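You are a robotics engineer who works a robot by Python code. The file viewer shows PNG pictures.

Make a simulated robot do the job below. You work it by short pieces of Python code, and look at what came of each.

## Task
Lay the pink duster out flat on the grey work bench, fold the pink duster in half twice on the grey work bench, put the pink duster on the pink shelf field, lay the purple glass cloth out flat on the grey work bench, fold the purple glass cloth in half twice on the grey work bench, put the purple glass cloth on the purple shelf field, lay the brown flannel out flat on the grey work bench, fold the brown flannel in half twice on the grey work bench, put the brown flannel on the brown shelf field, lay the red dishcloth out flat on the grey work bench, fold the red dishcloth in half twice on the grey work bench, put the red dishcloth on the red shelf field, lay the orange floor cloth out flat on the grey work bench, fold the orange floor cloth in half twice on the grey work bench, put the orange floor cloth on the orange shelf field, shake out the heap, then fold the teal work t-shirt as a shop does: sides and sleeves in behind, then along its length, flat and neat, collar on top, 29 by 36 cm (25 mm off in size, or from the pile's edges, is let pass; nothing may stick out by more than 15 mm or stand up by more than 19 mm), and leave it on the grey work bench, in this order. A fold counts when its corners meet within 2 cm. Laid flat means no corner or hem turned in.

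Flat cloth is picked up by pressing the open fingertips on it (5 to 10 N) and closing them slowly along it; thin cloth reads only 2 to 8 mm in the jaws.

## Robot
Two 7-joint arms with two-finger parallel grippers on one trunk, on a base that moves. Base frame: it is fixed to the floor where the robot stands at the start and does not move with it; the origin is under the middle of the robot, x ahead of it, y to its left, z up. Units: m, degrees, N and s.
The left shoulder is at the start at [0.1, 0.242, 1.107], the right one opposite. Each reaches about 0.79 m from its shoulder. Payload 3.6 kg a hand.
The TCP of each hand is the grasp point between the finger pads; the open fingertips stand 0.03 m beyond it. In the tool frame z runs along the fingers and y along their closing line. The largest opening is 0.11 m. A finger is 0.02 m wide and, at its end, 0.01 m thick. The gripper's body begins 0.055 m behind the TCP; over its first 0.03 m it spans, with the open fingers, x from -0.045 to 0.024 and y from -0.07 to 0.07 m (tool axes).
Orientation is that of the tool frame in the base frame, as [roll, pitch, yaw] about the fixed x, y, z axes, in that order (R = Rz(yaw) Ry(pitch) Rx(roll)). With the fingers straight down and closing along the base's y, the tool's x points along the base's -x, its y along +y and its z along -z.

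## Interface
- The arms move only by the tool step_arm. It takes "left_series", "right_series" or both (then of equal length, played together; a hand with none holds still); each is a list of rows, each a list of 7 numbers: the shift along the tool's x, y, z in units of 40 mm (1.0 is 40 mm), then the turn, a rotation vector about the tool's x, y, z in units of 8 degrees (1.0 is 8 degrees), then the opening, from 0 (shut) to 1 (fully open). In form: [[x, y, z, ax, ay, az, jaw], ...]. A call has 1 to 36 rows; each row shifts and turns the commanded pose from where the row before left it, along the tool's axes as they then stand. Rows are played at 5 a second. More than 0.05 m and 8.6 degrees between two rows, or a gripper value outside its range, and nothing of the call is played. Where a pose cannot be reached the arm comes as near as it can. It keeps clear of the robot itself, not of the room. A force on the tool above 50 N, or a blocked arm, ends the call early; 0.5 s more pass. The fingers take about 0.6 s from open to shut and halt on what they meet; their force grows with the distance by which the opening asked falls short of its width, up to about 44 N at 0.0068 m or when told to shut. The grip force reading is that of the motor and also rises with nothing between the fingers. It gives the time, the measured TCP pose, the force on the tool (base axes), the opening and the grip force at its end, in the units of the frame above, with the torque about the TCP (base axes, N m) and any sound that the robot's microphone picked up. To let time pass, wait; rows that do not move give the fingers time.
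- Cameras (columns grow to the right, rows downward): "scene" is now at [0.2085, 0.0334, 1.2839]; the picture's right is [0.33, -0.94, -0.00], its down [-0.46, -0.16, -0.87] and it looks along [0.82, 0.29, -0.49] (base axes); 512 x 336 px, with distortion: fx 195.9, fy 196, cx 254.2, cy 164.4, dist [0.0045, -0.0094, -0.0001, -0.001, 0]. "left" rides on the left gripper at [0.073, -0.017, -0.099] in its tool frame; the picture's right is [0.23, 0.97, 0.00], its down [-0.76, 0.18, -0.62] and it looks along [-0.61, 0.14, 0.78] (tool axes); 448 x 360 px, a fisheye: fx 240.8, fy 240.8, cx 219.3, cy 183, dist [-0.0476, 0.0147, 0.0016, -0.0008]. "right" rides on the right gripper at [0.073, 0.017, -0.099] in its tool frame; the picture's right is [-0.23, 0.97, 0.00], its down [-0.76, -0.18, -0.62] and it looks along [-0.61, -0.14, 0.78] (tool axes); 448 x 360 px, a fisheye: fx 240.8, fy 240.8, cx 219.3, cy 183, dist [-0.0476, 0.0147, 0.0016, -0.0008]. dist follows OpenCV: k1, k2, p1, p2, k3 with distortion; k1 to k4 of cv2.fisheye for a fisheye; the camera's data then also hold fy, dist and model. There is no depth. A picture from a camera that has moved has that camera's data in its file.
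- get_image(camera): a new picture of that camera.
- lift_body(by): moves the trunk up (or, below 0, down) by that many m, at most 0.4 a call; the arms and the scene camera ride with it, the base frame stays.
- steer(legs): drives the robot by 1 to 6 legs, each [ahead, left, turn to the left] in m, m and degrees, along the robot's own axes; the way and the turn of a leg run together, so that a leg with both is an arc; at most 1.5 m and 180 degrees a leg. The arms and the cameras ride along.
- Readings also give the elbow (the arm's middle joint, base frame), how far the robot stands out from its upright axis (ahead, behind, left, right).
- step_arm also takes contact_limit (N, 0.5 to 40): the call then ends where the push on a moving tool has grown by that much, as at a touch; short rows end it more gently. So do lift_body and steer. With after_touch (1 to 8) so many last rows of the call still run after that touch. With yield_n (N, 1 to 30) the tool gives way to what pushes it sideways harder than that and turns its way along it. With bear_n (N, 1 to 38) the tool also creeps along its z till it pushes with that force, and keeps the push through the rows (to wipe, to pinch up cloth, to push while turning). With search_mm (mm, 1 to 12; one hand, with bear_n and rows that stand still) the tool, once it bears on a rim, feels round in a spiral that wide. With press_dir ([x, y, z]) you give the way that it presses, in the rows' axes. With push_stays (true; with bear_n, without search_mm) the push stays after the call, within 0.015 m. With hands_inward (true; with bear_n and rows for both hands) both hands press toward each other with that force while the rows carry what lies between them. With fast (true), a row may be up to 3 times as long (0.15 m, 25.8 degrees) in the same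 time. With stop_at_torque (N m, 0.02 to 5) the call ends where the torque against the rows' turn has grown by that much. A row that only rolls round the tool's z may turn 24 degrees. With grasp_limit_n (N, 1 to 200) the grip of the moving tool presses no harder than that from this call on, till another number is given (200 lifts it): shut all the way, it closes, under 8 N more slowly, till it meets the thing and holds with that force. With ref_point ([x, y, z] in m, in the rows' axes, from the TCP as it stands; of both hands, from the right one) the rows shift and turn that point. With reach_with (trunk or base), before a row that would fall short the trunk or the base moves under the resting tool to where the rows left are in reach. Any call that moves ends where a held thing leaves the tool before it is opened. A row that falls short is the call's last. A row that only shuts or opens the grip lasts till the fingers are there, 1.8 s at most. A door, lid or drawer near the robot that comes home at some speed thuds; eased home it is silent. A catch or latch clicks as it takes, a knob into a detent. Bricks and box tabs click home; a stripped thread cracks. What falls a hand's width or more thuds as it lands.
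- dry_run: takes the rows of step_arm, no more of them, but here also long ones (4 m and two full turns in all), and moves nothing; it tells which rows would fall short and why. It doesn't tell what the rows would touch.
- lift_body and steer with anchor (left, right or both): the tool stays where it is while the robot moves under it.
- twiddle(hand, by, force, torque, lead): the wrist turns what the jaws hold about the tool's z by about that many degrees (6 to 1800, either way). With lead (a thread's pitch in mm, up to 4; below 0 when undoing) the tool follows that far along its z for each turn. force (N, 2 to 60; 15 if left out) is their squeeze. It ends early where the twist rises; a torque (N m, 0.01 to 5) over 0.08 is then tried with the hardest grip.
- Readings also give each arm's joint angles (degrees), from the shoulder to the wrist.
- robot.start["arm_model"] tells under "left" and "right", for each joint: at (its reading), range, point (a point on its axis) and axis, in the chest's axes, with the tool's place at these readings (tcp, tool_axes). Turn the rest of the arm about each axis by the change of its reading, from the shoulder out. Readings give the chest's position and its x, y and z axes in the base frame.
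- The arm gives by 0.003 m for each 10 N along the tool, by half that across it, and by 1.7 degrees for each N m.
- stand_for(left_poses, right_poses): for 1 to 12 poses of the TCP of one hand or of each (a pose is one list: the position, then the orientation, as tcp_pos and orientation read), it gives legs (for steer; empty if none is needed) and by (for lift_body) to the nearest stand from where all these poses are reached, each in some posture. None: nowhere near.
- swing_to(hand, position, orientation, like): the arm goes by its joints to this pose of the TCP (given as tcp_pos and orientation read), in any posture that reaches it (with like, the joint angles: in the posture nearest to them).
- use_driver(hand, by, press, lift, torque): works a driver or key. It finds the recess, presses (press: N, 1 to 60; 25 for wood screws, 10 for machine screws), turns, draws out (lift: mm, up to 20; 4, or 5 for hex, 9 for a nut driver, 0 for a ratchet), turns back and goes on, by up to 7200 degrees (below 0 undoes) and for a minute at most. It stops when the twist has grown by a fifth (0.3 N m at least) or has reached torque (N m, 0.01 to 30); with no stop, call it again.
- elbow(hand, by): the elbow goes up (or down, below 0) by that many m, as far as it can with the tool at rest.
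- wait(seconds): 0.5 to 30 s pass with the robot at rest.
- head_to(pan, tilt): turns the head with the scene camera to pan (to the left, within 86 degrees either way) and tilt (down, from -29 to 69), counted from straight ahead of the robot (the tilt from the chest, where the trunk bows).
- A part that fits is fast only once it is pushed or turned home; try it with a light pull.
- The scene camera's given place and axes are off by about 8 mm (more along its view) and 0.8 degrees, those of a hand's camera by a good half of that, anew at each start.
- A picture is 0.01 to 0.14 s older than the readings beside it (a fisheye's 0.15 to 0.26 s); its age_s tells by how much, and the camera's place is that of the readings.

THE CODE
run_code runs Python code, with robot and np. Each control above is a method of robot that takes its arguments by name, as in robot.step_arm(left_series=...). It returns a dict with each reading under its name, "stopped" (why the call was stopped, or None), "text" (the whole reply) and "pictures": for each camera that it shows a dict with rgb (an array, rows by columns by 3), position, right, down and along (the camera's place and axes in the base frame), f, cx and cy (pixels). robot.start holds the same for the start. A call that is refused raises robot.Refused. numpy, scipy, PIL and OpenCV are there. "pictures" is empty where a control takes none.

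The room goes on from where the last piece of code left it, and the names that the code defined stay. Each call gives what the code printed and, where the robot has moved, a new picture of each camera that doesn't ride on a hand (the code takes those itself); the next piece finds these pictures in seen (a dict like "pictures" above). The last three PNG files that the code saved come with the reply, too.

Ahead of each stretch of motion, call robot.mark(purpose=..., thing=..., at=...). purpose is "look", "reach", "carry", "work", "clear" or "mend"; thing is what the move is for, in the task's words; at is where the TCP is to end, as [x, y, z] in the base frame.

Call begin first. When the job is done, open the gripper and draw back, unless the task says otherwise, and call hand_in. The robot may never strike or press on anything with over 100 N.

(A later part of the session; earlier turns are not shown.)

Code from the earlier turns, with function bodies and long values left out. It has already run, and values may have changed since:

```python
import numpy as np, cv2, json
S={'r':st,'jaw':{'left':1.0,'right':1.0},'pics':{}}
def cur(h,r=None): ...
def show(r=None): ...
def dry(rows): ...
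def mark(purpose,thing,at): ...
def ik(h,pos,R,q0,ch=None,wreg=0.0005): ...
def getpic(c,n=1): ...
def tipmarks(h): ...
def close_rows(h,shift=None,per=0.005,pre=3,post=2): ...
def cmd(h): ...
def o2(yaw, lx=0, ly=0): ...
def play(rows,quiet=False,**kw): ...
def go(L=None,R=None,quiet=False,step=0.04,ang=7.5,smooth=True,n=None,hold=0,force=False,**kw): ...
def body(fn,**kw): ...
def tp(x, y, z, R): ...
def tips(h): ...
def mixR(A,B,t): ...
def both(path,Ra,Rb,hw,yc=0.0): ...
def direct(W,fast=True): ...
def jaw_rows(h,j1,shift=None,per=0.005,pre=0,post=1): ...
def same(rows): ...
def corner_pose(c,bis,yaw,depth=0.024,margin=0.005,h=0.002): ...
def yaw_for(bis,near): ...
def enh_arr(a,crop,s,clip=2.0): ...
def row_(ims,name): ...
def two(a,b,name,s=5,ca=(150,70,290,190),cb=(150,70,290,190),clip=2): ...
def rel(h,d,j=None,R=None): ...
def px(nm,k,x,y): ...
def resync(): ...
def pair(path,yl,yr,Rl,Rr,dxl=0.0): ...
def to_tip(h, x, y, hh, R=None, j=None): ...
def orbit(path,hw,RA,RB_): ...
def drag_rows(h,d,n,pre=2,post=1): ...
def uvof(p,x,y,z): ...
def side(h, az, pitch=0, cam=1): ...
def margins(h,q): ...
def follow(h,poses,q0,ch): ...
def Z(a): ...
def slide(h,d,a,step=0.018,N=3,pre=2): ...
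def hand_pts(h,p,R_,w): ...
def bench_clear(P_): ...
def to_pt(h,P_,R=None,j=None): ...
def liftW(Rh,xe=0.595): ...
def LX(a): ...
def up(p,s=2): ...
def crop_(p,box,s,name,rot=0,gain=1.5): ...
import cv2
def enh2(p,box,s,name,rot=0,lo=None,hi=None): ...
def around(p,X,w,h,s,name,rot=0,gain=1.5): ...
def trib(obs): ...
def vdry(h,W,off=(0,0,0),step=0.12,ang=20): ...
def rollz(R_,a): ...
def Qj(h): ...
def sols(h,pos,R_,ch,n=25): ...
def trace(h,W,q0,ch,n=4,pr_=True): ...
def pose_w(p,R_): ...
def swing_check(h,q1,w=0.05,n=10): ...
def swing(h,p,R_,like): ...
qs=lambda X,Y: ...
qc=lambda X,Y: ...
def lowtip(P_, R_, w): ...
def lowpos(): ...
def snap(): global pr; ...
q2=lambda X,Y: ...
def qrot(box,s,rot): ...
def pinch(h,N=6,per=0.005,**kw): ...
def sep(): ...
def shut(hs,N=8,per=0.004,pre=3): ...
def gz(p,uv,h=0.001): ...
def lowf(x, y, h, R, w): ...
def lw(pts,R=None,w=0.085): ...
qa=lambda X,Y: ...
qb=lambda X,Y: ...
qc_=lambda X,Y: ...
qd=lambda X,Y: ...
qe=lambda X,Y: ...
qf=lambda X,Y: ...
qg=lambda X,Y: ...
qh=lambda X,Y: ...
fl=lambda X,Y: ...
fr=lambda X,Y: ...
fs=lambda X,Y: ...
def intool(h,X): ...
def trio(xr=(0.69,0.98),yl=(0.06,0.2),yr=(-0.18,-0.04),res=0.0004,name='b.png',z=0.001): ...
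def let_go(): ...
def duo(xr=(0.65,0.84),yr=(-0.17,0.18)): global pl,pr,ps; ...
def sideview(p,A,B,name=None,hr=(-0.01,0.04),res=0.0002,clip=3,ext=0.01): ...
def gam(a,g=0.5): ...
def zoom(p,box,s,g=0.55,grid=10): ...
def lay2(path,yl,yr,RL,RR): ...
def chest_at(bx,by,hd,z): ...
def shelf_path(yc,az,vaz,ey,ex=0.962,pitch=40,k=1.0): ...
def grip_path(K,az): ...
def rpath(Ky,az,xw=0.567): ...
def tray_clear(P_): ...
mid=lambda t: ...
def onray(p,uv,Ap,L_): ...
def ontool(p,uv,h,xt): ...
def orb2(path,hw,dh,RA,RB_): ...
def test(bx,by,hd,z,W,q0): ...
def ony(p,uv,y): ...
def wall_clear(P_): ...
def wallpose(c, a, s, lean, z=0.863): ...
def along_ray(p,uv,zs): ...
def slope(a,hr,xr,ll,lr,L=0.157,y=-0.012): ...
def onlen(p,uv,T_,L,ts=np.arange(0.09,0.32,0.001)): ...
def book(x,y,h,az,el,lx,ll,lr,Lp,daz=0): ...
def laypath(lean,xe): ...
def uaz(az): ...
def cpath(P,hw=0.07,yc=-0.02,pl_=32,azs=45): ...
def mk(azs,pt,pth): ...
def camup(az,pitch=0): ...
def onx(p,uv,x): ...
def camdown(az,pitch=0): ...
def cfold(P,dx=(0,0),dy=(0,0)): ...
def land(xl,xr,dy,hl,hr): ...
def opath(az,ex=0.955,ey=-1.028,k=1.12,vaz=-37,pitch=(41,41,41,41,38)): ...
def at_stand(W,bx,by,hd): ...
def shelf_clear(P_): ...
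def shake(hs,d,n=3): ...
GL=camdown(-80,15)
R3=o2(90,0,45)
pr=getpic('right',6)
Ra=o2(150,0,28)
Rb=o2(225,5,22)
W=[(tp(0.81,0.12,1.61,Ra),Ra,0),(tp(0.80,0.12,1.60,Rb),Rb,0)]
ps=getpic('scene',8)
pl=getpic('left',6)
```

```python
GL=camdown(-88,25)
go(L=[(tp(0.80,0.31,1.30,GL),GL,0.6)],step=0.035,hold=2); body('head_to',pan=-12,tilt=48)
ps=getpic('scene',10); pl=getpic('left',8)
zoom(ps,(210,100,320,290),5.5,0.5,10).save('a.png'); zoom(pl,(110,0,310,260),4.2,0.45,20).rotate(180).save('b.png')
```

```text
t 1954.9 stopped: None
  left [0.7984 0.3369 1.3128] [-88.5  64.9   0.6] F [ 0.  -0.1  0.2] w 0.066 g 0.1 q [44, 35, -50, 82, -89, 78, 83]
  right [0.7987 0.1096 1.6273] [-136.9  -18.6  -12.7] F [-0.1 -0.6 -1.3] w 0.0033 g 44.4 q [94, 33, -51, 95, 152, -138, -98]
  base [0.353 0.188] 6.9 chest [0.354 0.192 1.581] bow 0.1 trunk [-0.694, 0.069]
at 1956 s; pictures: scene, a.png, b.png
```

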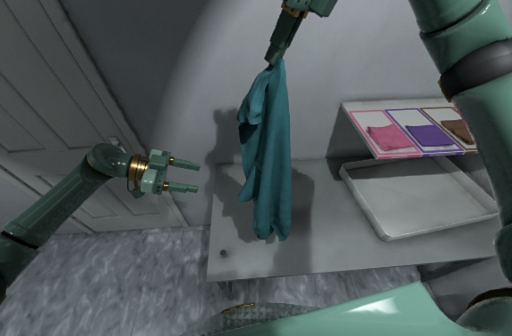

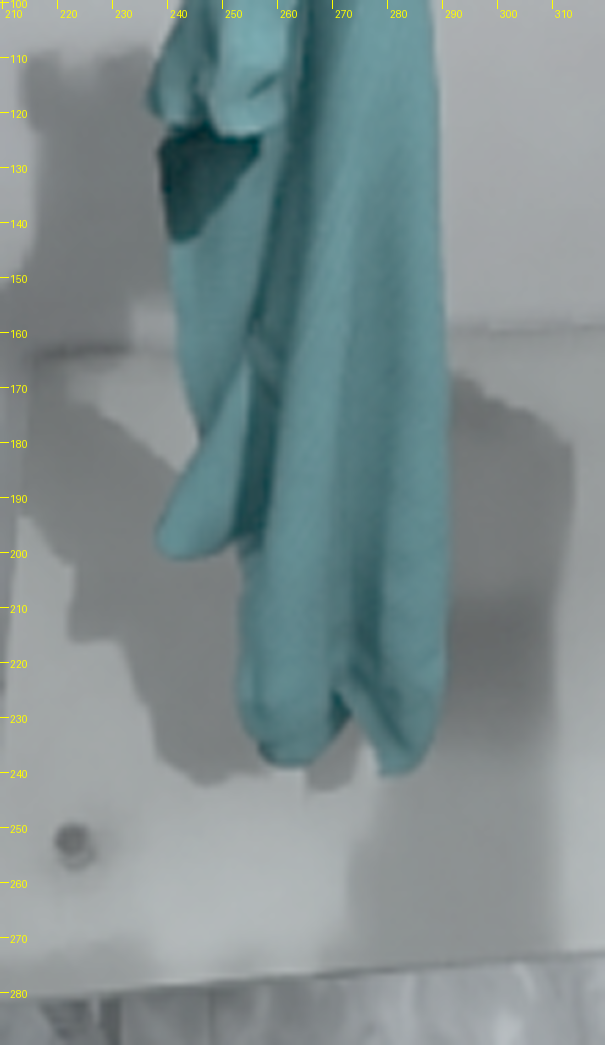

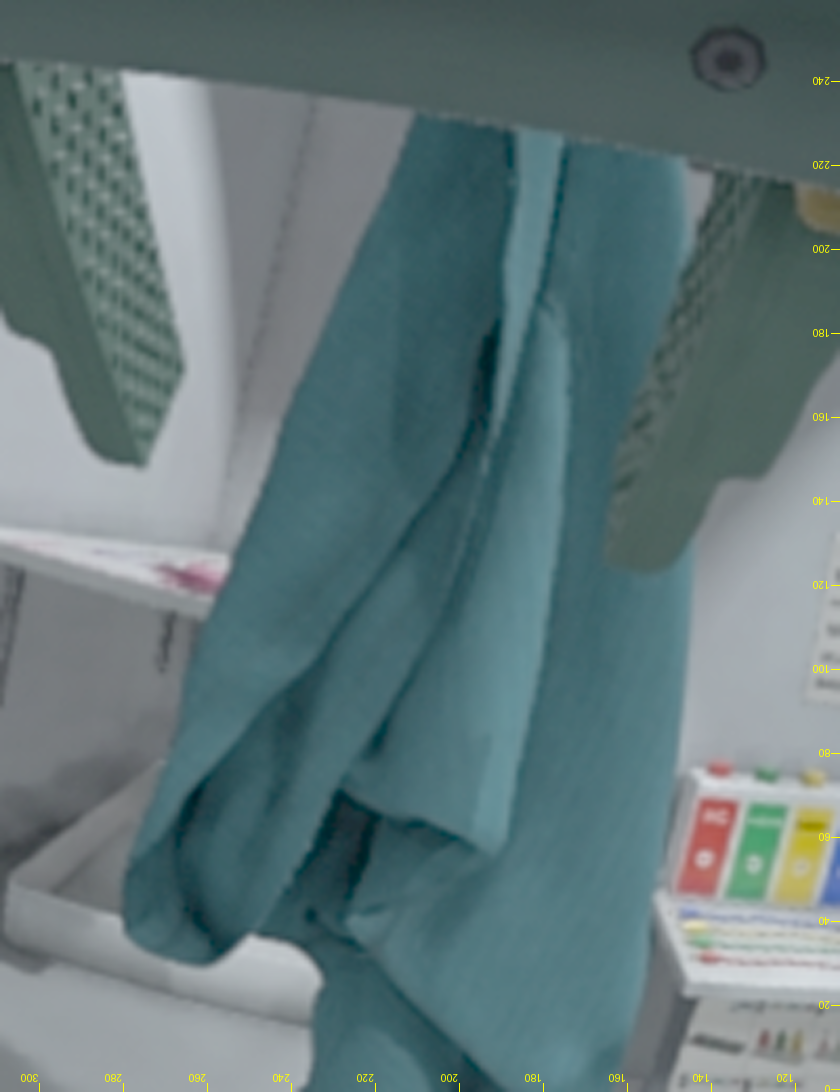

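```python
GL=camdown(-85,5)
mark('reach','teal work t-shirt',(0.79,0.2,1.48))
go(L=[(tp(0.785,0.26,1.47,GL),GL,0.45)],step=0.035,hold=2); body('head_to',pan=-8,tilt=30)
ps=getpic('scene',10); pl=getpic('left',8)
zoom(ps,(225,130,315,240),9,0.5,10).save('a.png'); zoom(pl,(140,50,300,240),5.5,0.45,10).rotate(180).save('b.png'); print(tips('left'),tips('right'))
```

```text
t 1958.2 stopped: None
  left [0.7825 0.2915 1.4712] [-83.3  85.   -1.7] F [0.1 0.  0.2] w 0.0492 g 0.0 q [42, 32, -37, 99, -80, 69, 102]
  right [0.7984 0.1099 1.6274] [-136.9  -18.9  -12.3] F [-0.3 -0.4  0.1] w 0.0033 g 43.8 q [93, 33, -51, 95, 152, -138, -98]
  base [0.353 0.188] 6.9 chest [0.354 0.192 1.581] bow 0.1 trunk [-0.694, 0.069]
[0.78514402 0.26168491 1.46848622] [0.80093305 0.1211446  1.59966894]
at 1959 s; pictures: scene, a.png, b.png
```

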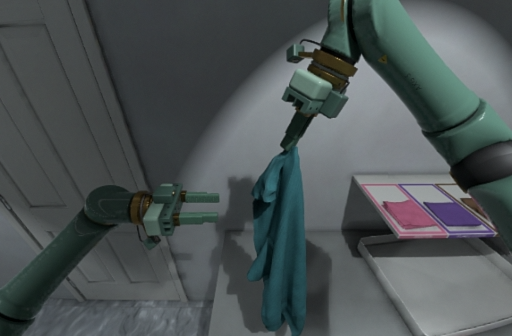

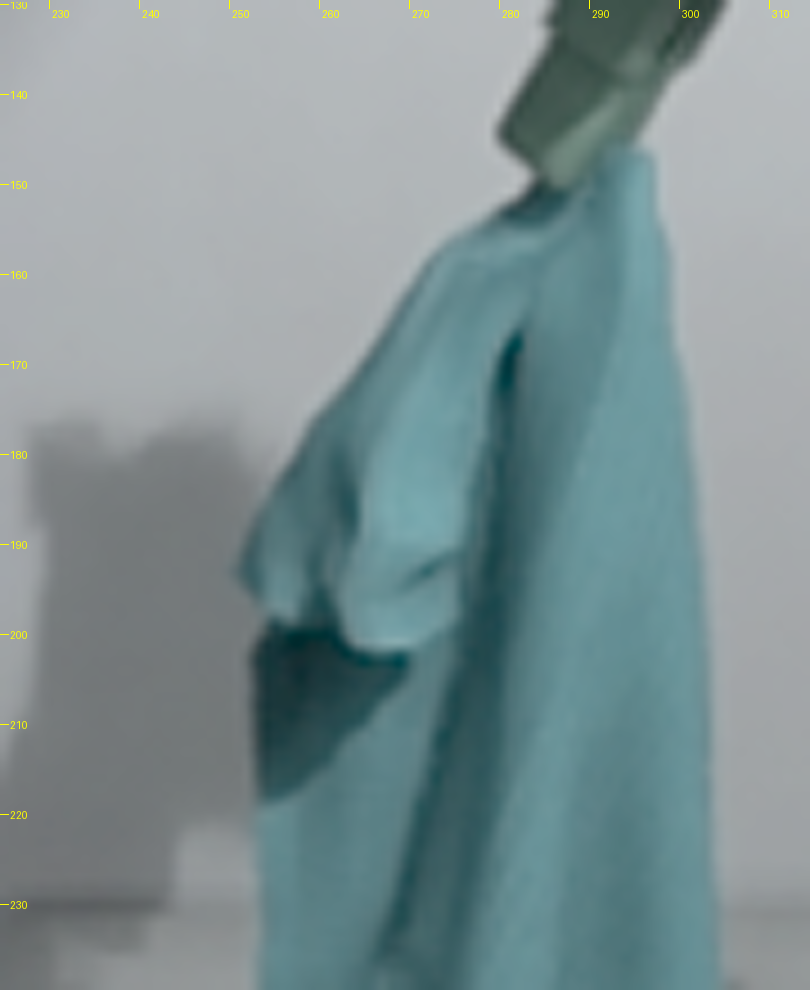

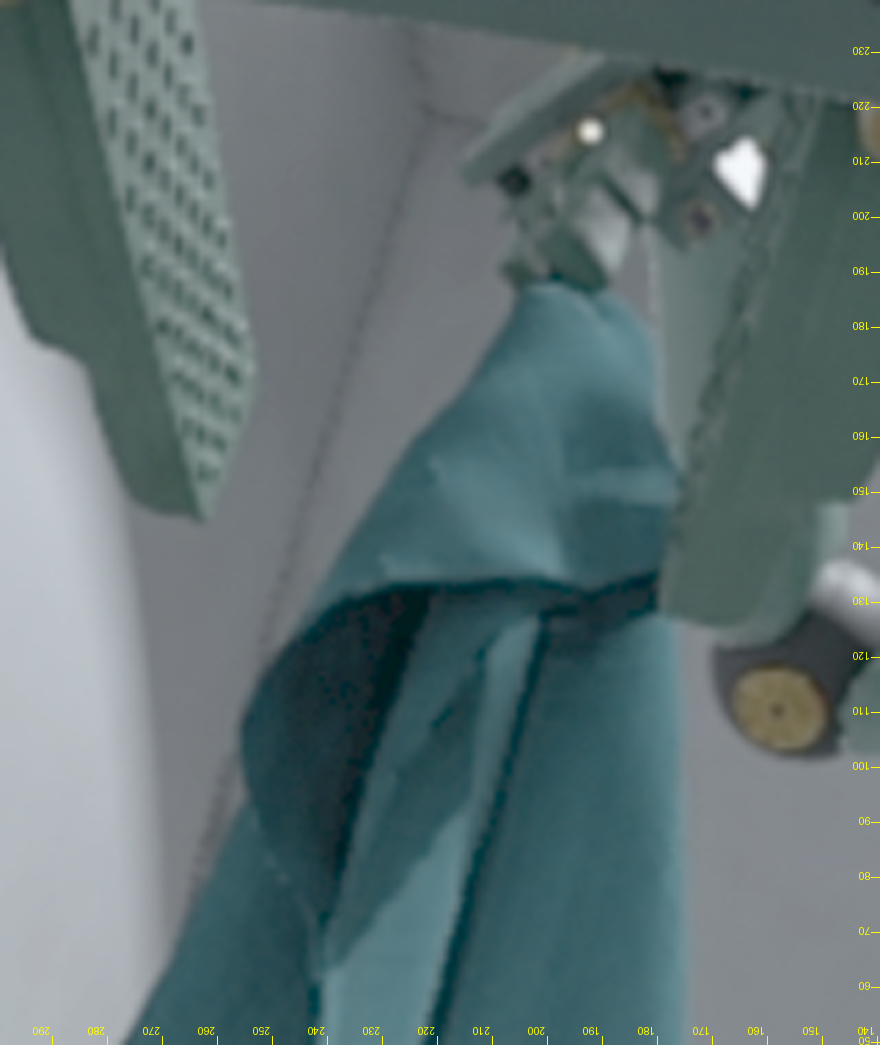

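```python
def epi(pa,uva,pb,poly):
    # match a pixel of pa with a polyline in pb
    poly=np.array(poly,float); best=None
    for a,b in zip(poly[:-1],poly[1:]):
        for t in np.linspace(0,1,21):
            q=a+(b-a)*t; X,e=trib([(pa,uva),(pb,q)])
            if best is None or e.sum()<best[0]: best=(round(float(e.sum()),1),X,q.round(1))
    return best
sil=[(251,193),(254,198),(252.5,203),(253,219),(253,225)]
for uv in[(235,132),(255,108),(252,88),(241,68)]: print(uv,epi(pl,uv,ps,sil))
```

```text
(235, 132) (0.1, array([0.8081, 0.1911, 1.4819]), array([251.3, 193.5]))
(255, 108) (0.1, array([0.8214, 0.1851, 1.4571]), array([253.9, 198.2]))
(252, 88) (0.6, array([0.8129, 0.1884, 1.4394]), array([252.6, 206.2]))
(241, 68) (0.7, array([0.7992, 0.1881, 1.4245]), array([252.9, 215. ]))
at 1959 s; pictures: none, as the robot has not moved
```

```python
GL=camdown(-92,-10); j=0.026/0.11
go(L=[to_pt('left',np.array([0.818,0.215,1.452]),GL,0.3),to_pt('left',np.array([0.821,0.190,1.454]),GL,j)],step=0.02,hold=2)
ps=getpic('scene',6); pl=getpic('left',8)
zoom(ps,(225,160,295,230),12,0.5,10).save('a.png'); zoom(pl,(150,70,300,220),6,0.45,10).rotate(180).save('b.png'); print(tips('left'))
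```

```text
t 1961.0 stopped: None
  left [0.8218 0.219  1.4498] [ 88.5  80.  179.2] F [ 0.4  1.  -1.2] w 0.0262 g 0.0 q [44, 14, -39, 75, -71, 76, 79]
  right [0.7985 0.1101 1.6273] [-136.9  -18.9  -12.3] F [ 0.1 -0.8 -1.7] w 0.0033 g 44.0 q [93, 33, -51, 95, 152, -138, -98]
  base [0.353 0.188] 6.9 chest [0.354 0.192 1.581] bow 0.1 trunk [-0.694, 0.069]
[0.82061142 0.18947441 1.45500894]
at 1961 s; pictures: scene, a.png, b.png
```

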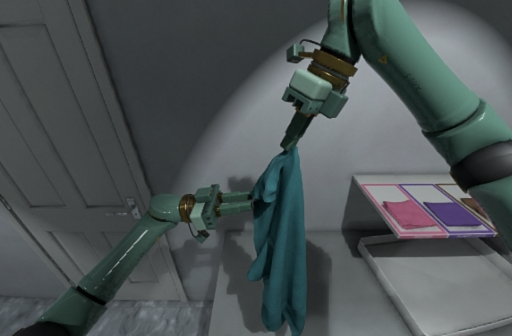

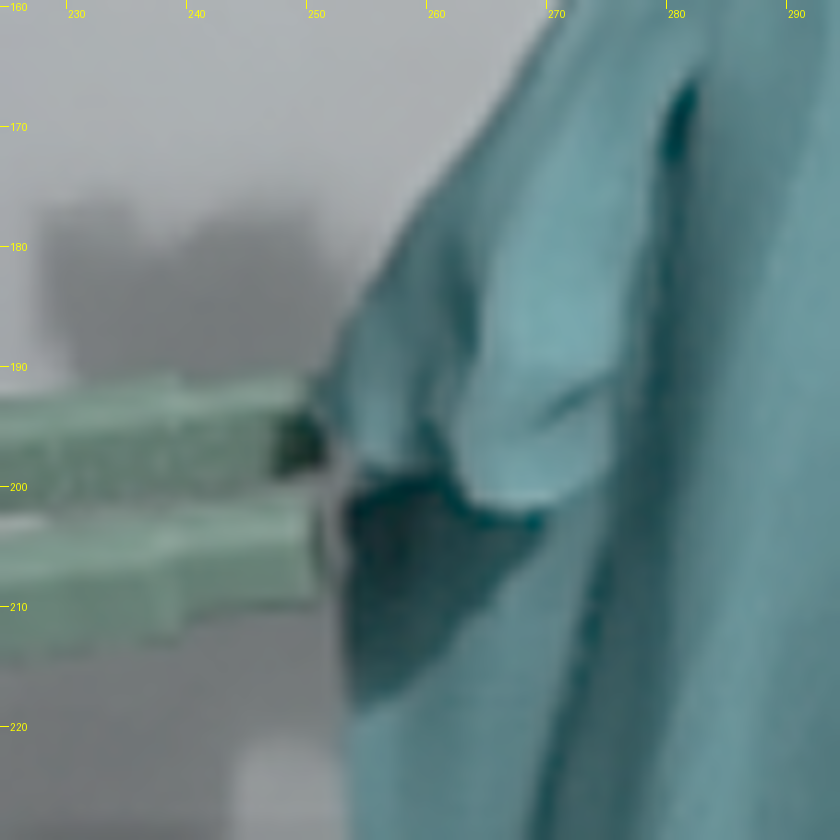

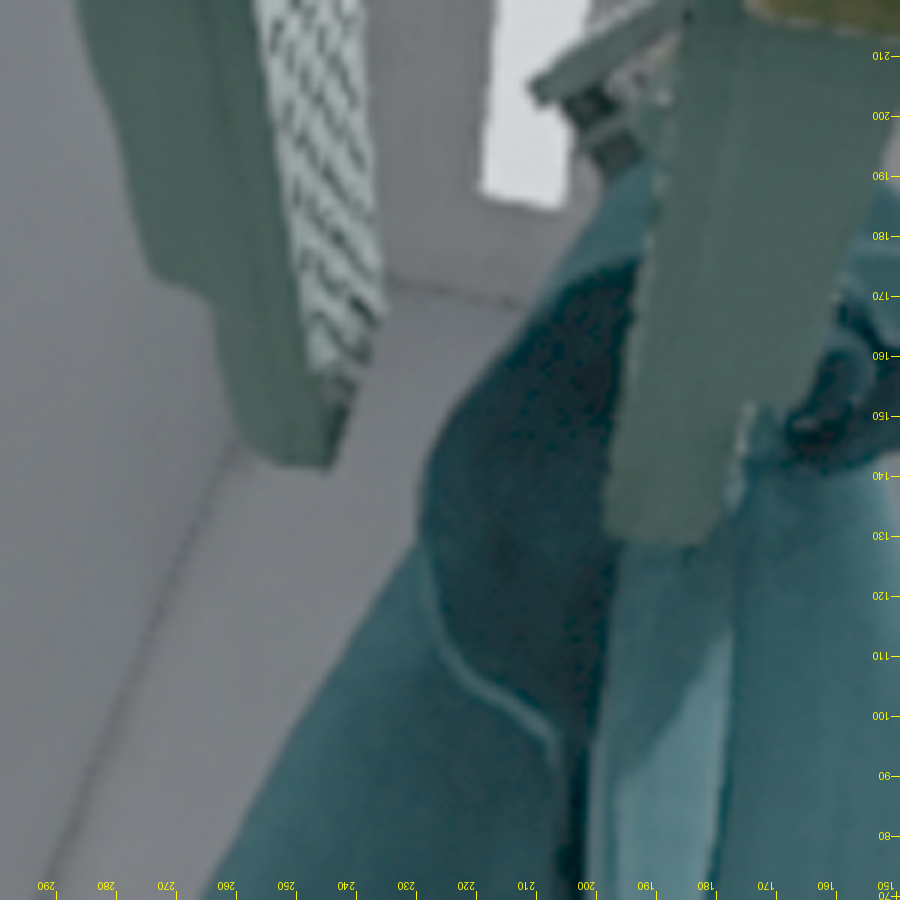

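```python
go(L=[rel('left',(0.003,-0.030,0.002))],step=0.015,quiet=True)
pl0=getpic('left',4)
play({'left':close_rows('left',pre=0,post=3,per=0.008)})
ps=getpic('scene',6); pl=getpic('left',6)
zoom(ps,(225,160,295,230),12,0.5,10).save('a.png'); row_([zoom(pl0,(150,70,300,220),4.5,0.45,10).rotate(180),zoom(pl,(150,70,300,220),4.5,0.45,10).rotate(180)],'b.png'); print(tips('left'))
```

```text
t 1969.4 stopped: None
  left [0.8254 0.1878 1.4514] [  87.8   80.1 -179.9] F [ 0.1  0.2 -0.7] w 0.0017 g 21.6 q [45, 10, -40, 73, -72, 74, 80]
  right [0.7984 0.1099 1.6274] [-136.9  -18.9  -12.3] F [ 1.   0.4 -1.9] w 0.0033 g 43.8 q [93, 33, -51, 95, 152, -138, -98]
  base [0.353 0.188] 6.9 chest [0.354 0.192 1.581] bow 0.1 trunk [-0.694, 0.069]
[0.8243669  0.15825753 1.45655787]
at 1969 s; pictures: scene, a.png, b.png
```

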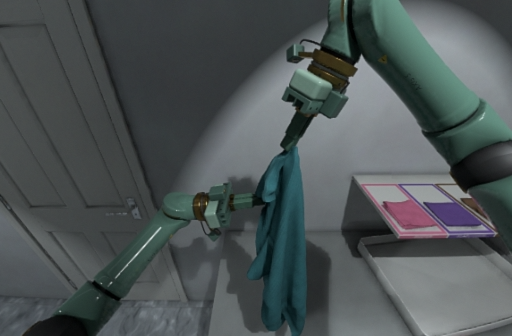

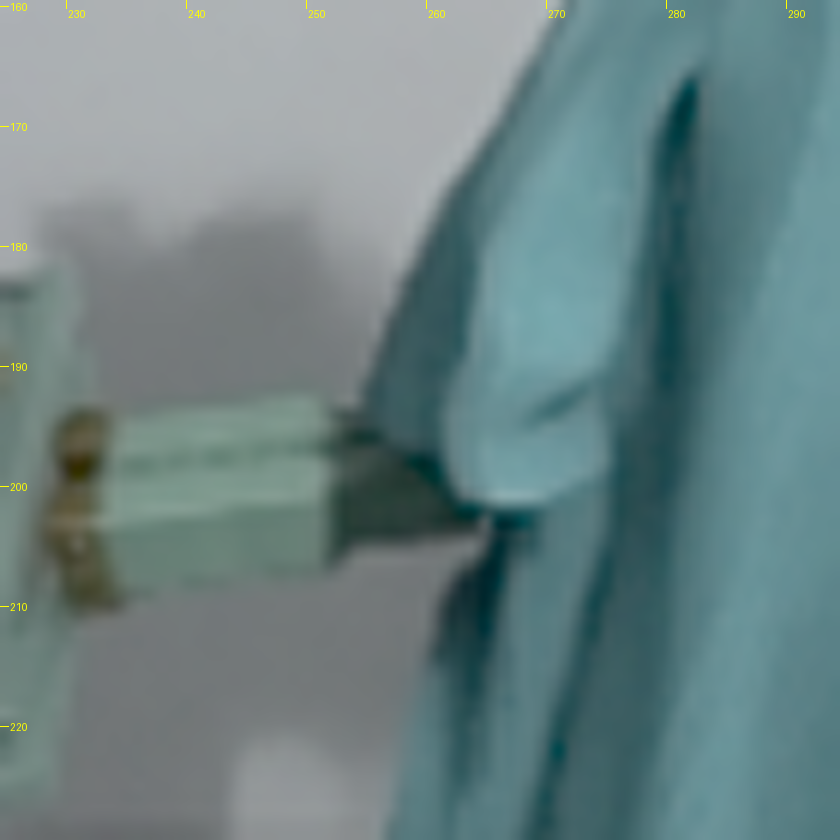

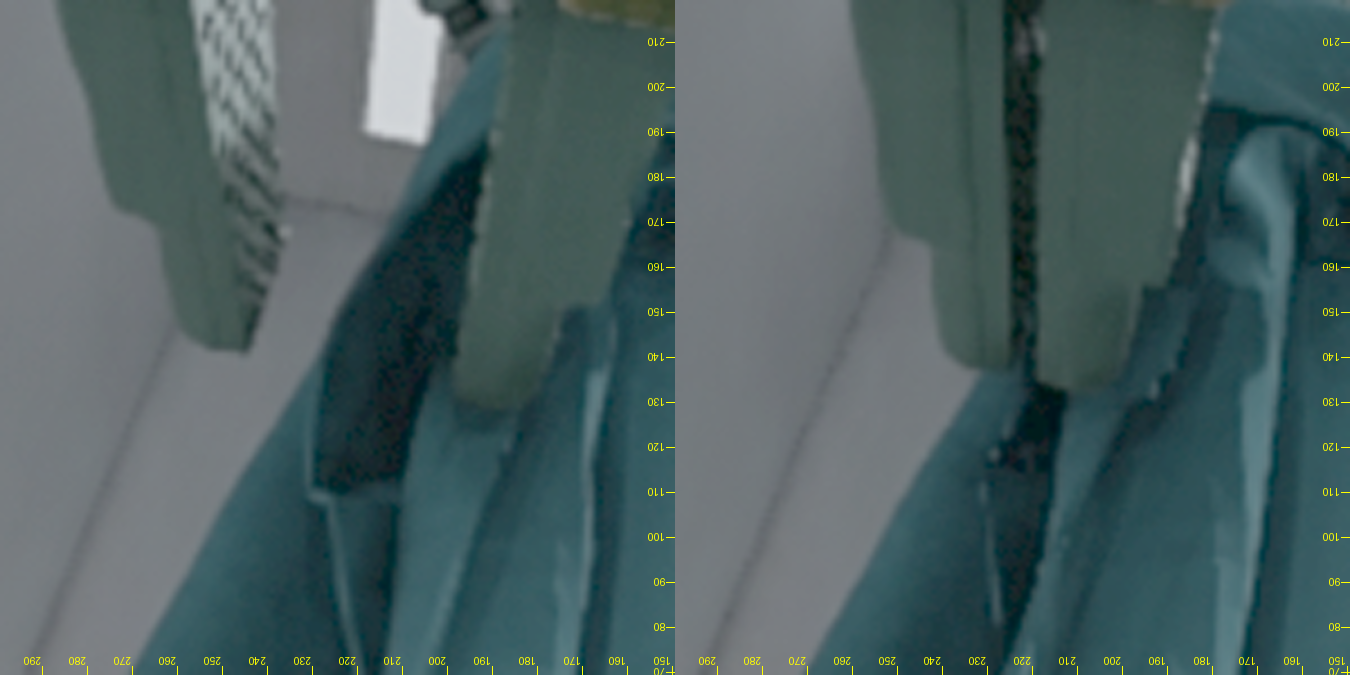

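```python
go(L=[rel('left',(0.0,0.075,0.03))],step=0.02,hold=3)
ps=getpic('scene',8); pl=getpic('left',6)
zoom(ps,(205,130,315,270),8,0.5,10).save('a.png'); zoom(pl,(130,20,300,220),5,0.45,10).rotate(180).save('b.png'); print(tips('left'))
```

```text
t 1971.1 stopped: None
  left [0.8251 0.2632 1.4814] [  87.8   80.1 -179.9] F [ 0.6 -0.1  0.2] w 0.0017 g 22.1 q [46, 18, -36, 77, -70, 80, 82]
  right [0.7986 0.1099 1.6272] [-136.8  -19.   -12.3] F [ 0.6  0.9 -1.1] w 0.0033 g 43.8 q [93, 33, -51, 95, 152, -138, -98]
  base [0.353 0.188] 6.9 chest [0.353 0.191 1.581] bow 0.1 trunk [-0.694, 0.069]
[0.82397167 0.23370502 1.48655787]
at 1973 s; pictures: scene, a.png, b.png
```

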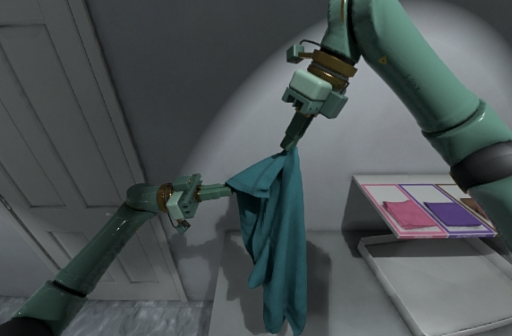

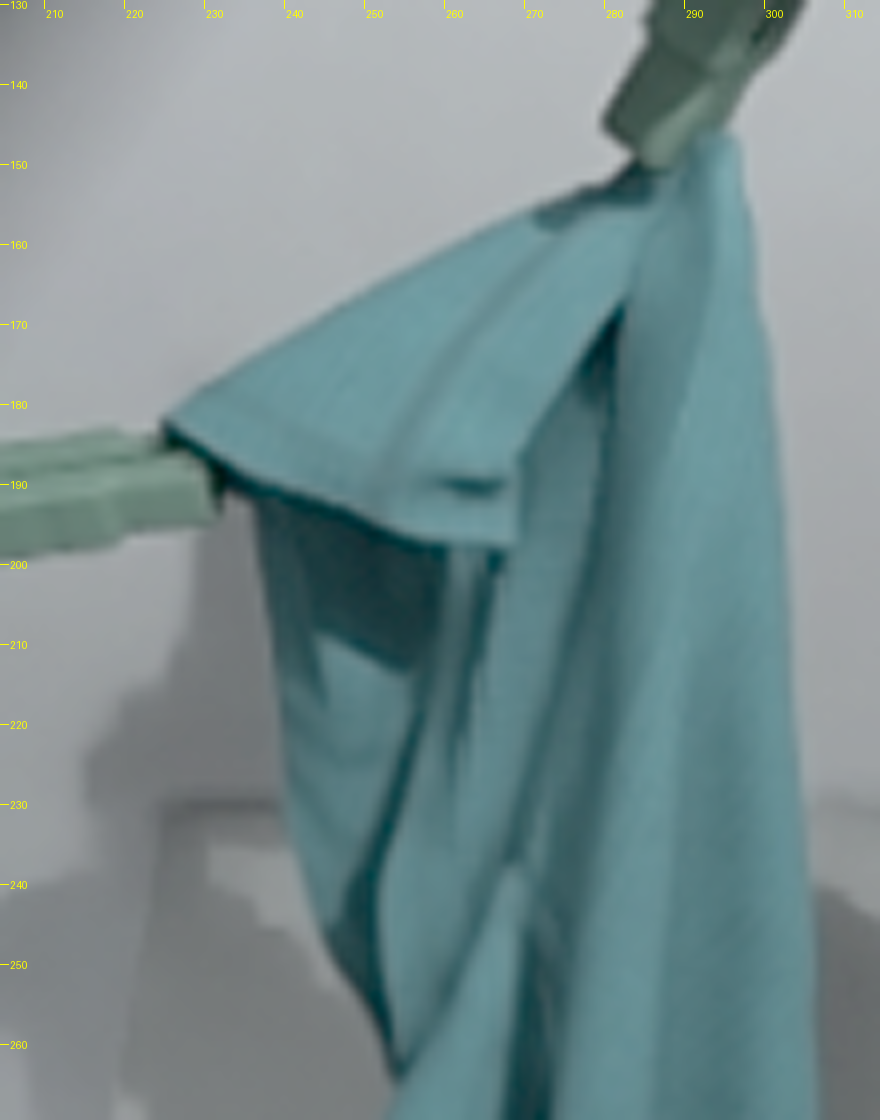

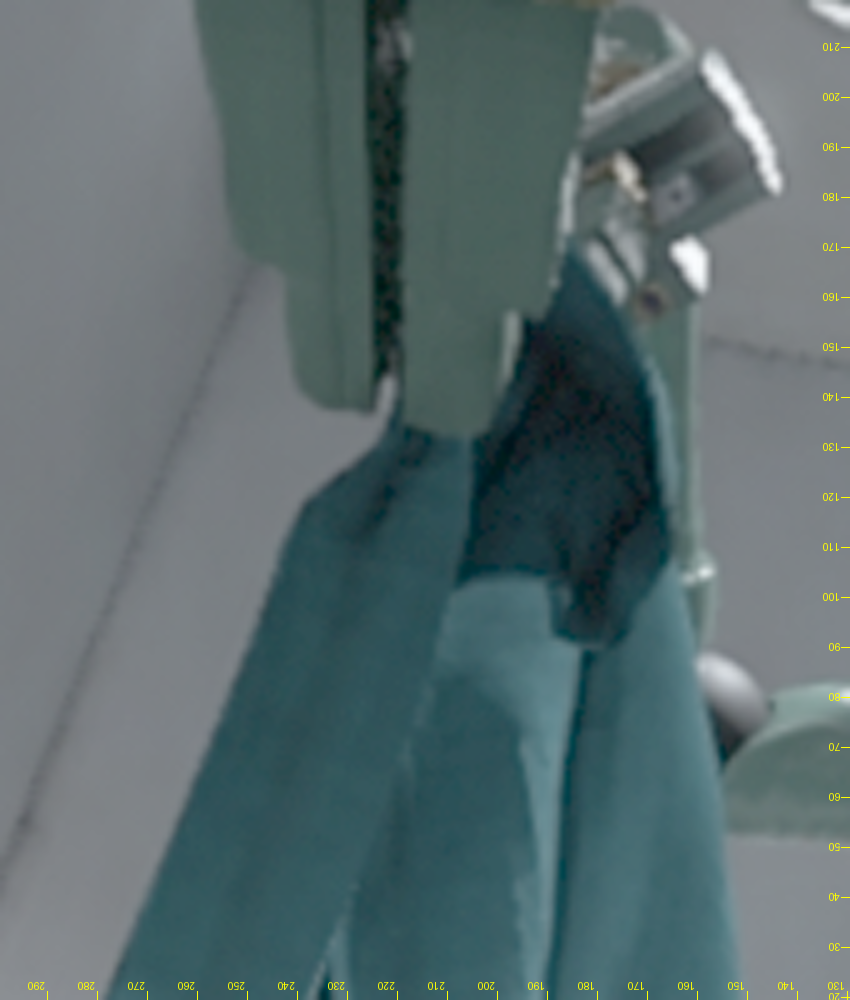

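```python
ps=getpic('scene',24); pl=getpic('left',10); pr=getpic('right',10)
def teal(p,box,s,grid=10,lo=None,hi=None,sig=0):
    a=p['rgb'].astype(float)[box[1]:box[3],box[0]:box[2]]
    g=a[...,1]*0.6+a[...,2]*0.4; m=(a[...,1]-a[...,0])>0.25*a[...,1]
    v=np.log(g+4); l_,h_=np.percentile(v[m],[1,99.5]) if m.sum()>20 else (v.min(),v.max())
    if sig:
        mm=m.astype(float); bl=cv2.GaussianBlur(v*mm,(0,0),sig)/np.maximum(cv2.GaussianBlur(mm,(0,0),sig),1e-3); o=0.55+(v-bl)*2.2+0.25*((v-l_)/(h_-l_)-0.5)
    else: o=(v-l_)/(h_-l_)
    o=np.clip(o,0,1)*255; im=np.where(m[...,None],np.stack([o*0.85,o,o],2),a*np.array([1.3,0.9,0.9]))
    q=dict(p); full=np.zeros_like(p['rgb']); full[box[1]:box[3],box[0]:box[2]]=np.clip(im,0,255); q['rgb']=full
    return zoom(q,box,s,1.0,grid)
teal(ps,(215,140,315,336),6,sig=5).save('a.png'); teal(pl,(130,0,300,180),5,sig=8).rotate(180).save('b.png'); zoom(pr,(60,0,400,240),3,0.5,20).save('c.png')
```

```text
at 1973 s; pictures: a.png, b.png, c.png
```

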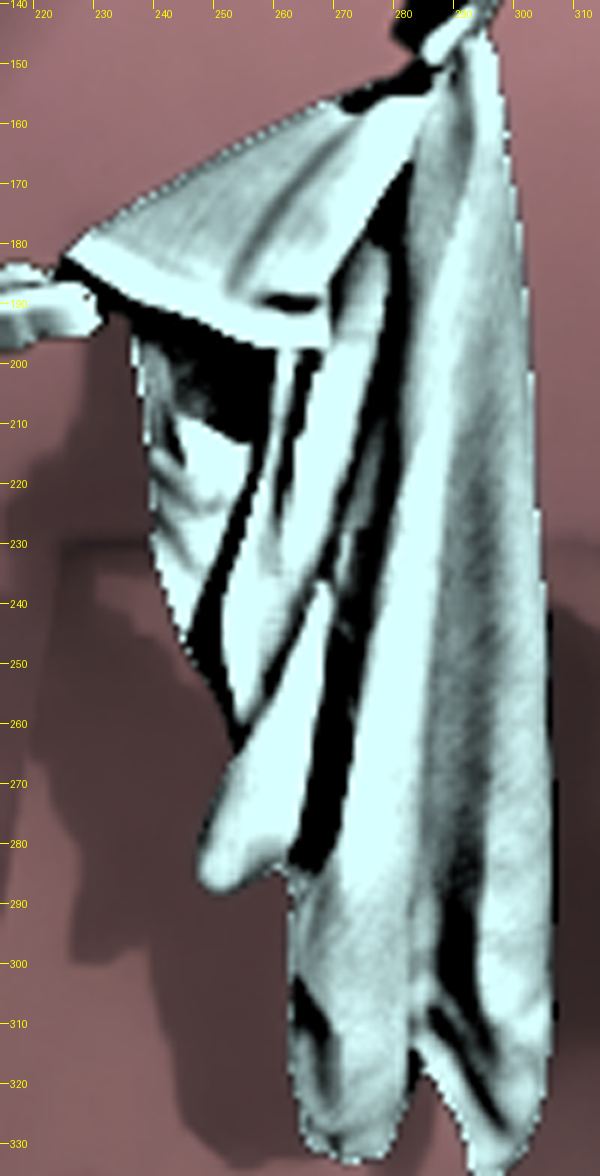

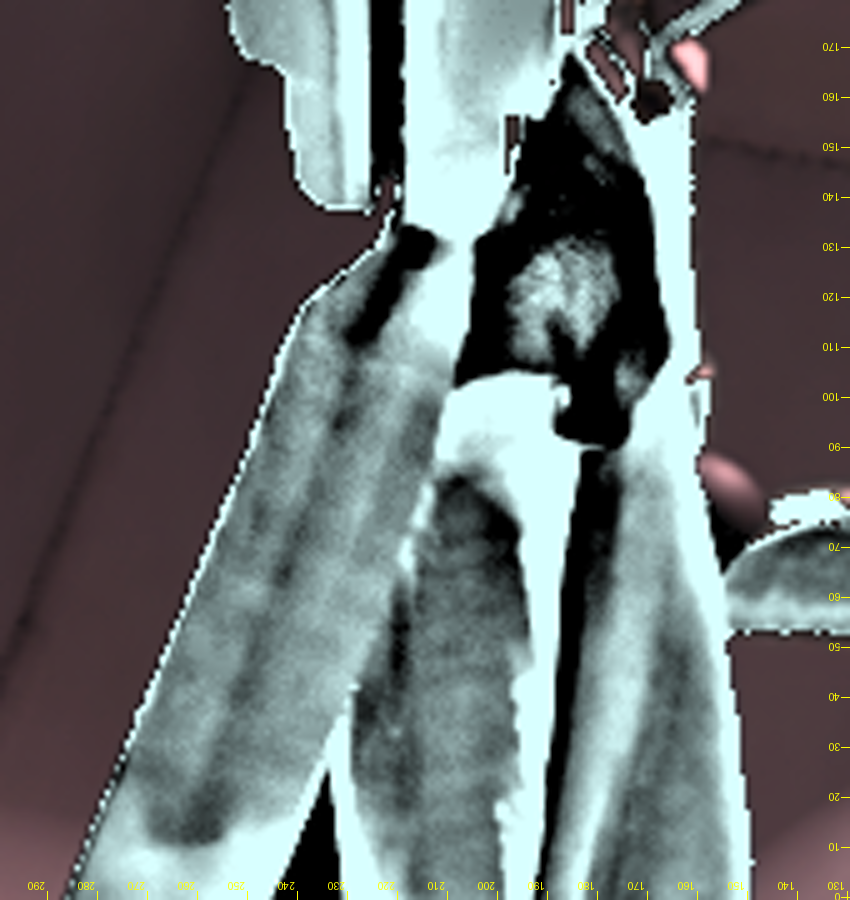

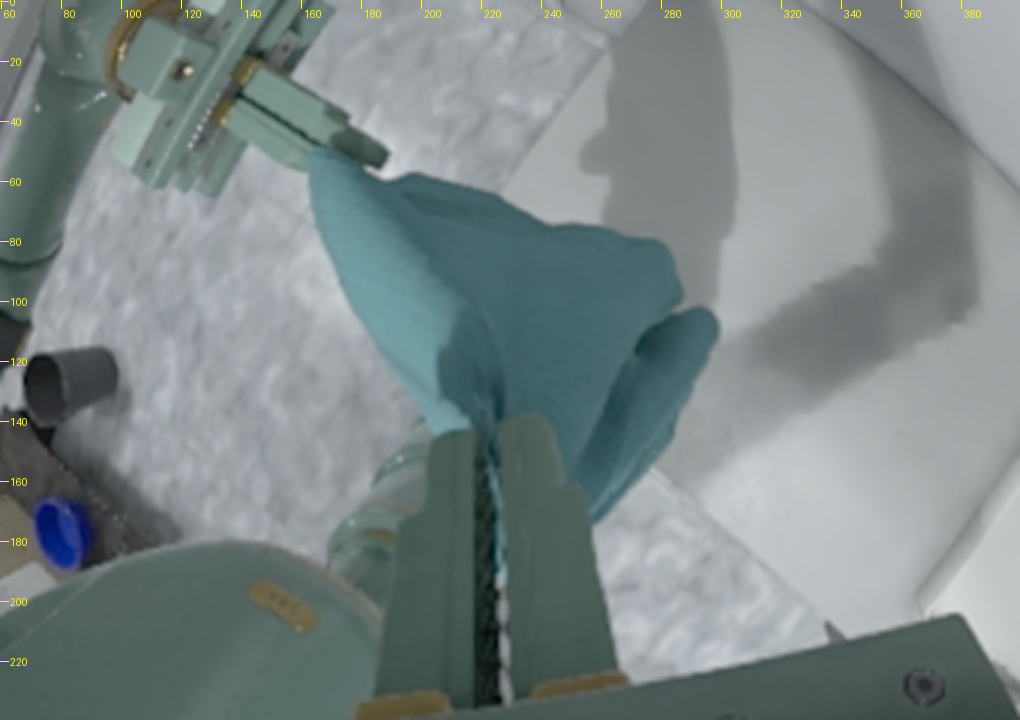

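```python
mark('work','teal work t-shirt',(0.82,0.15,1.8))
HL=o2(270,0,-70); RR0=cmd('right')[1]; m1=mixR(cmd('left')[1],HL,0.5)
go(L=[(tp(0.82,0.215,1.57,m1),m1,0),(tp(0.82,0.18,1.64,HL),HL,0)],R=[(tp(0.80,0.085,1.59,RR0),RR0,0),(tp(0.80,0.06,1.55,RR0),RR0,0)],step=0.03,quiet=True)
print(sep(),S['r']['left_grip_width'],S['r']['left_finger_force'])
HR=o2(90,0,65); ma=o2(200,5,28); mb=o2(140,3,45)
go(R=[rel('right',(0,0,0),0.4)],hold=1,quiet=True)
HL2=o2(270,0,-62)
go(L=[(tp(0.82,0.17,1.68,HL),HL,0),(tp(0.82,0.16,1.74,HL),HL,0),(tp(0.82,0.15,1.80,HL2),HL2,0)],R=[(tp(0.795,0.0,1.57,ma),ma,0.45),(tp(0.79,-0.08,1.50,mb),mb,0.45),(tp(0.79,-0.12,1.38,HR),HR,0.45)],step=0.035,hold=3)
body('head_to',pan=-8,tilt=28)
ps=getpic('scene',8); pr=getpic('right',6)
zoom(ps,(210,40,340,336),3.6,0.5,20).save('a.png'); zoom(pr,(120,0,340,250),4,0.45,20).rotate(180).save('b.png')
```

```text
0.14752905113474185 0.0017 21.4
t 1980.0 stopped: None
  left [0.8196 0.1764 1.8103] [-90.3  62.1   0.4] F [ 0.3  0.  -1.9] w 0.0017 g 21.6 q [112, 2, -54, 43, -88, 102, 111]
  right [ 0.7928 -0.1473  1.3921] [90.3 64.9 -0. ] F [ 0.6 -0.7  0.2] w 0.0493 g 0.1 q [17, 66, -10, 83, 164, -106, -50]
  base [0.353 0.188] 6.9 chest [0.354 0.191 1.581] bow 0.1 trunk [-0.694, 0.069]
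at 1982 s; pictures: scene, a.png, b.png
```

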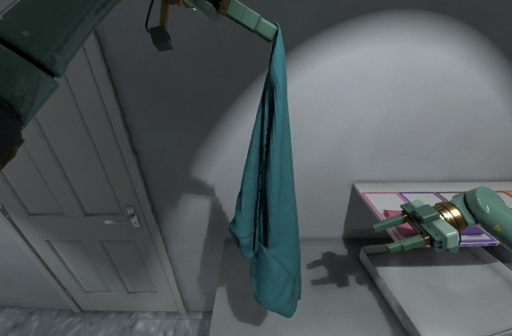

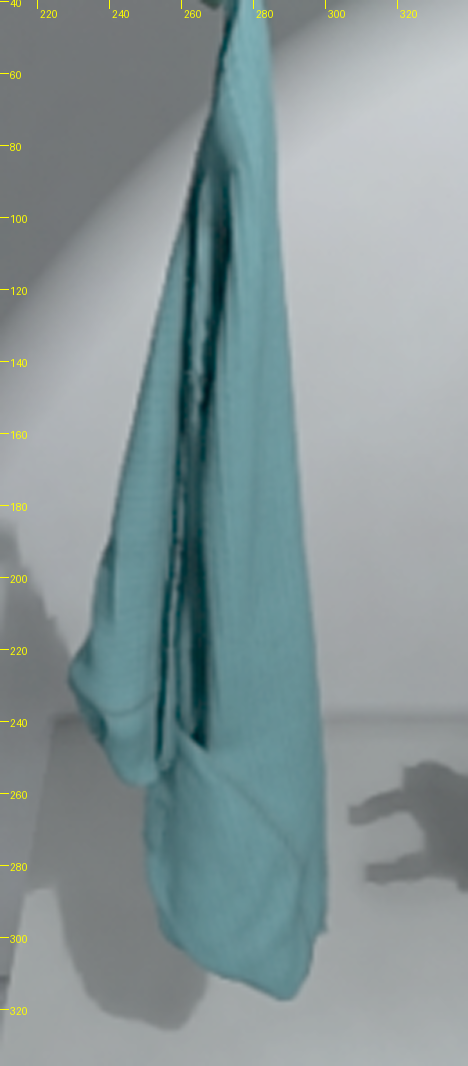

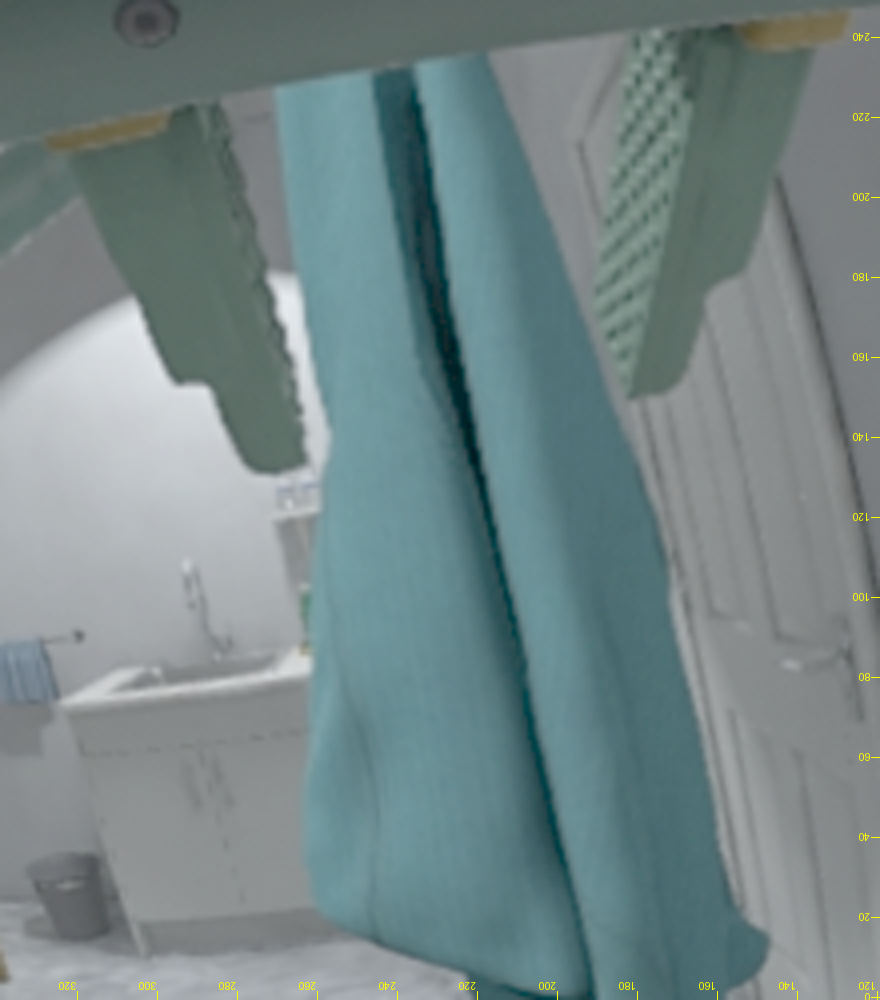

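```python
for a in(80,100,120):
    Rn=Z(a)@o2(270,0,-66); print(a,vdry('left',[(tp(0.87,0.2,1.79,Z(a/2)@o2(270,0,-66)),Z(a/2)@o2(270,0,-66),0),(tp(0.90,0.24,1.78,Rn),Rn,0)])[:200])
qr=S['r']['right_joint angles']
for seed in([80,60,-110,125,0,25,50],[100,50,-130,110,0,40,47]):
    print(ik('right',*cur('right'),seed))
```

```text
80 left hand would fall short: row 4, 5 (row 4: joint 5, 7 at its end (1 is at the shoulder); short by 0.005 m and 8.0 degrees; another posture of the arm reaches the last pose; with reach_with the robot
100 left hand would fall short: row 4, 5, 6 (row 4: joint 3, 7 at its end (1 is at the shoulder); short by 0.005 m and 10.0 degrees; another posture of the arm reaches the last pose; with reach_with the r
120 left hand would fall short: row 4, 5, 6, 7 (row 4: joint 1, 3, 7 at its end (1 is at the shoulder); short by 0.005 m and 9.0 degrees; another posture of the arm reaches the last pose; with reach_with 
(array([ 104.05511849,   77.93006485, -127.83300161,   82.67946126,
        -39.03135269,   86.13803964,   46.53140324]), np.float64(2.353452982770468e-05))
(array([ 116.00396181,   75.02051987, -144.34012863,   82.68396124,
        -32.64105038,   85.08417756,   42.4684712 ]), np.float64(2.8273333090198942e-05))
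at 1982 s; pictures: scene
```

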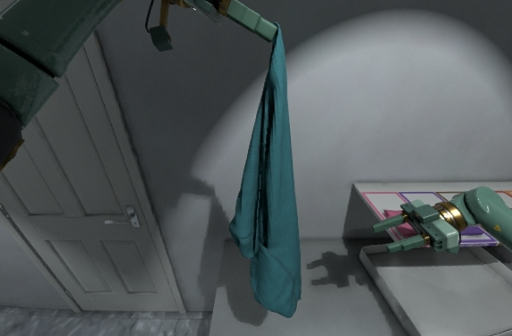

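```python
Ra=o2(205,15,-40); Rb=o2(135,20,-33)
W=[(tp(0.79,0.17,1.77,Ra),Ra,0),(tp(0.78,0.17,1.755,Rb),Rb,0)]
mark('look','teal work t-shirt',W[-1][0])
go(L=W,step=0.03,ang=7,hold=8)
ps=getpic('scene',8); pr=getpic('right',6)
zoom(ps,(200,40,330,336),3.6,0.5,20).save('a.png'); zoom(pr,(120,0,340,250),4,0.45,20).rotate(180).save('b.png')
```

```text
t 1987.7 stopped: None
  left [0.7682 0.1855 1.7761] [138.9 -37.2  10.7] F [ 0.3 -0.5 -1.3] w 0.0017 g 21.3 q [124, 11, -71, 72, -99, 101, -10]
  right [ 0.7926 -0.1477  1.3923] [90.5 64.9 -0.2] F [-0.8 -0.8  0. ] w 0.0493 g 0.1 q [17, 66, -10, 83, 164, -106, -50]
  base [0.353 0.188] 6.9 chest [0.353 0.191 1.581] bow 0.1 trunk [-0.694, 0.069]
at 1989 s; pictures: scene, a.png, b.png
```

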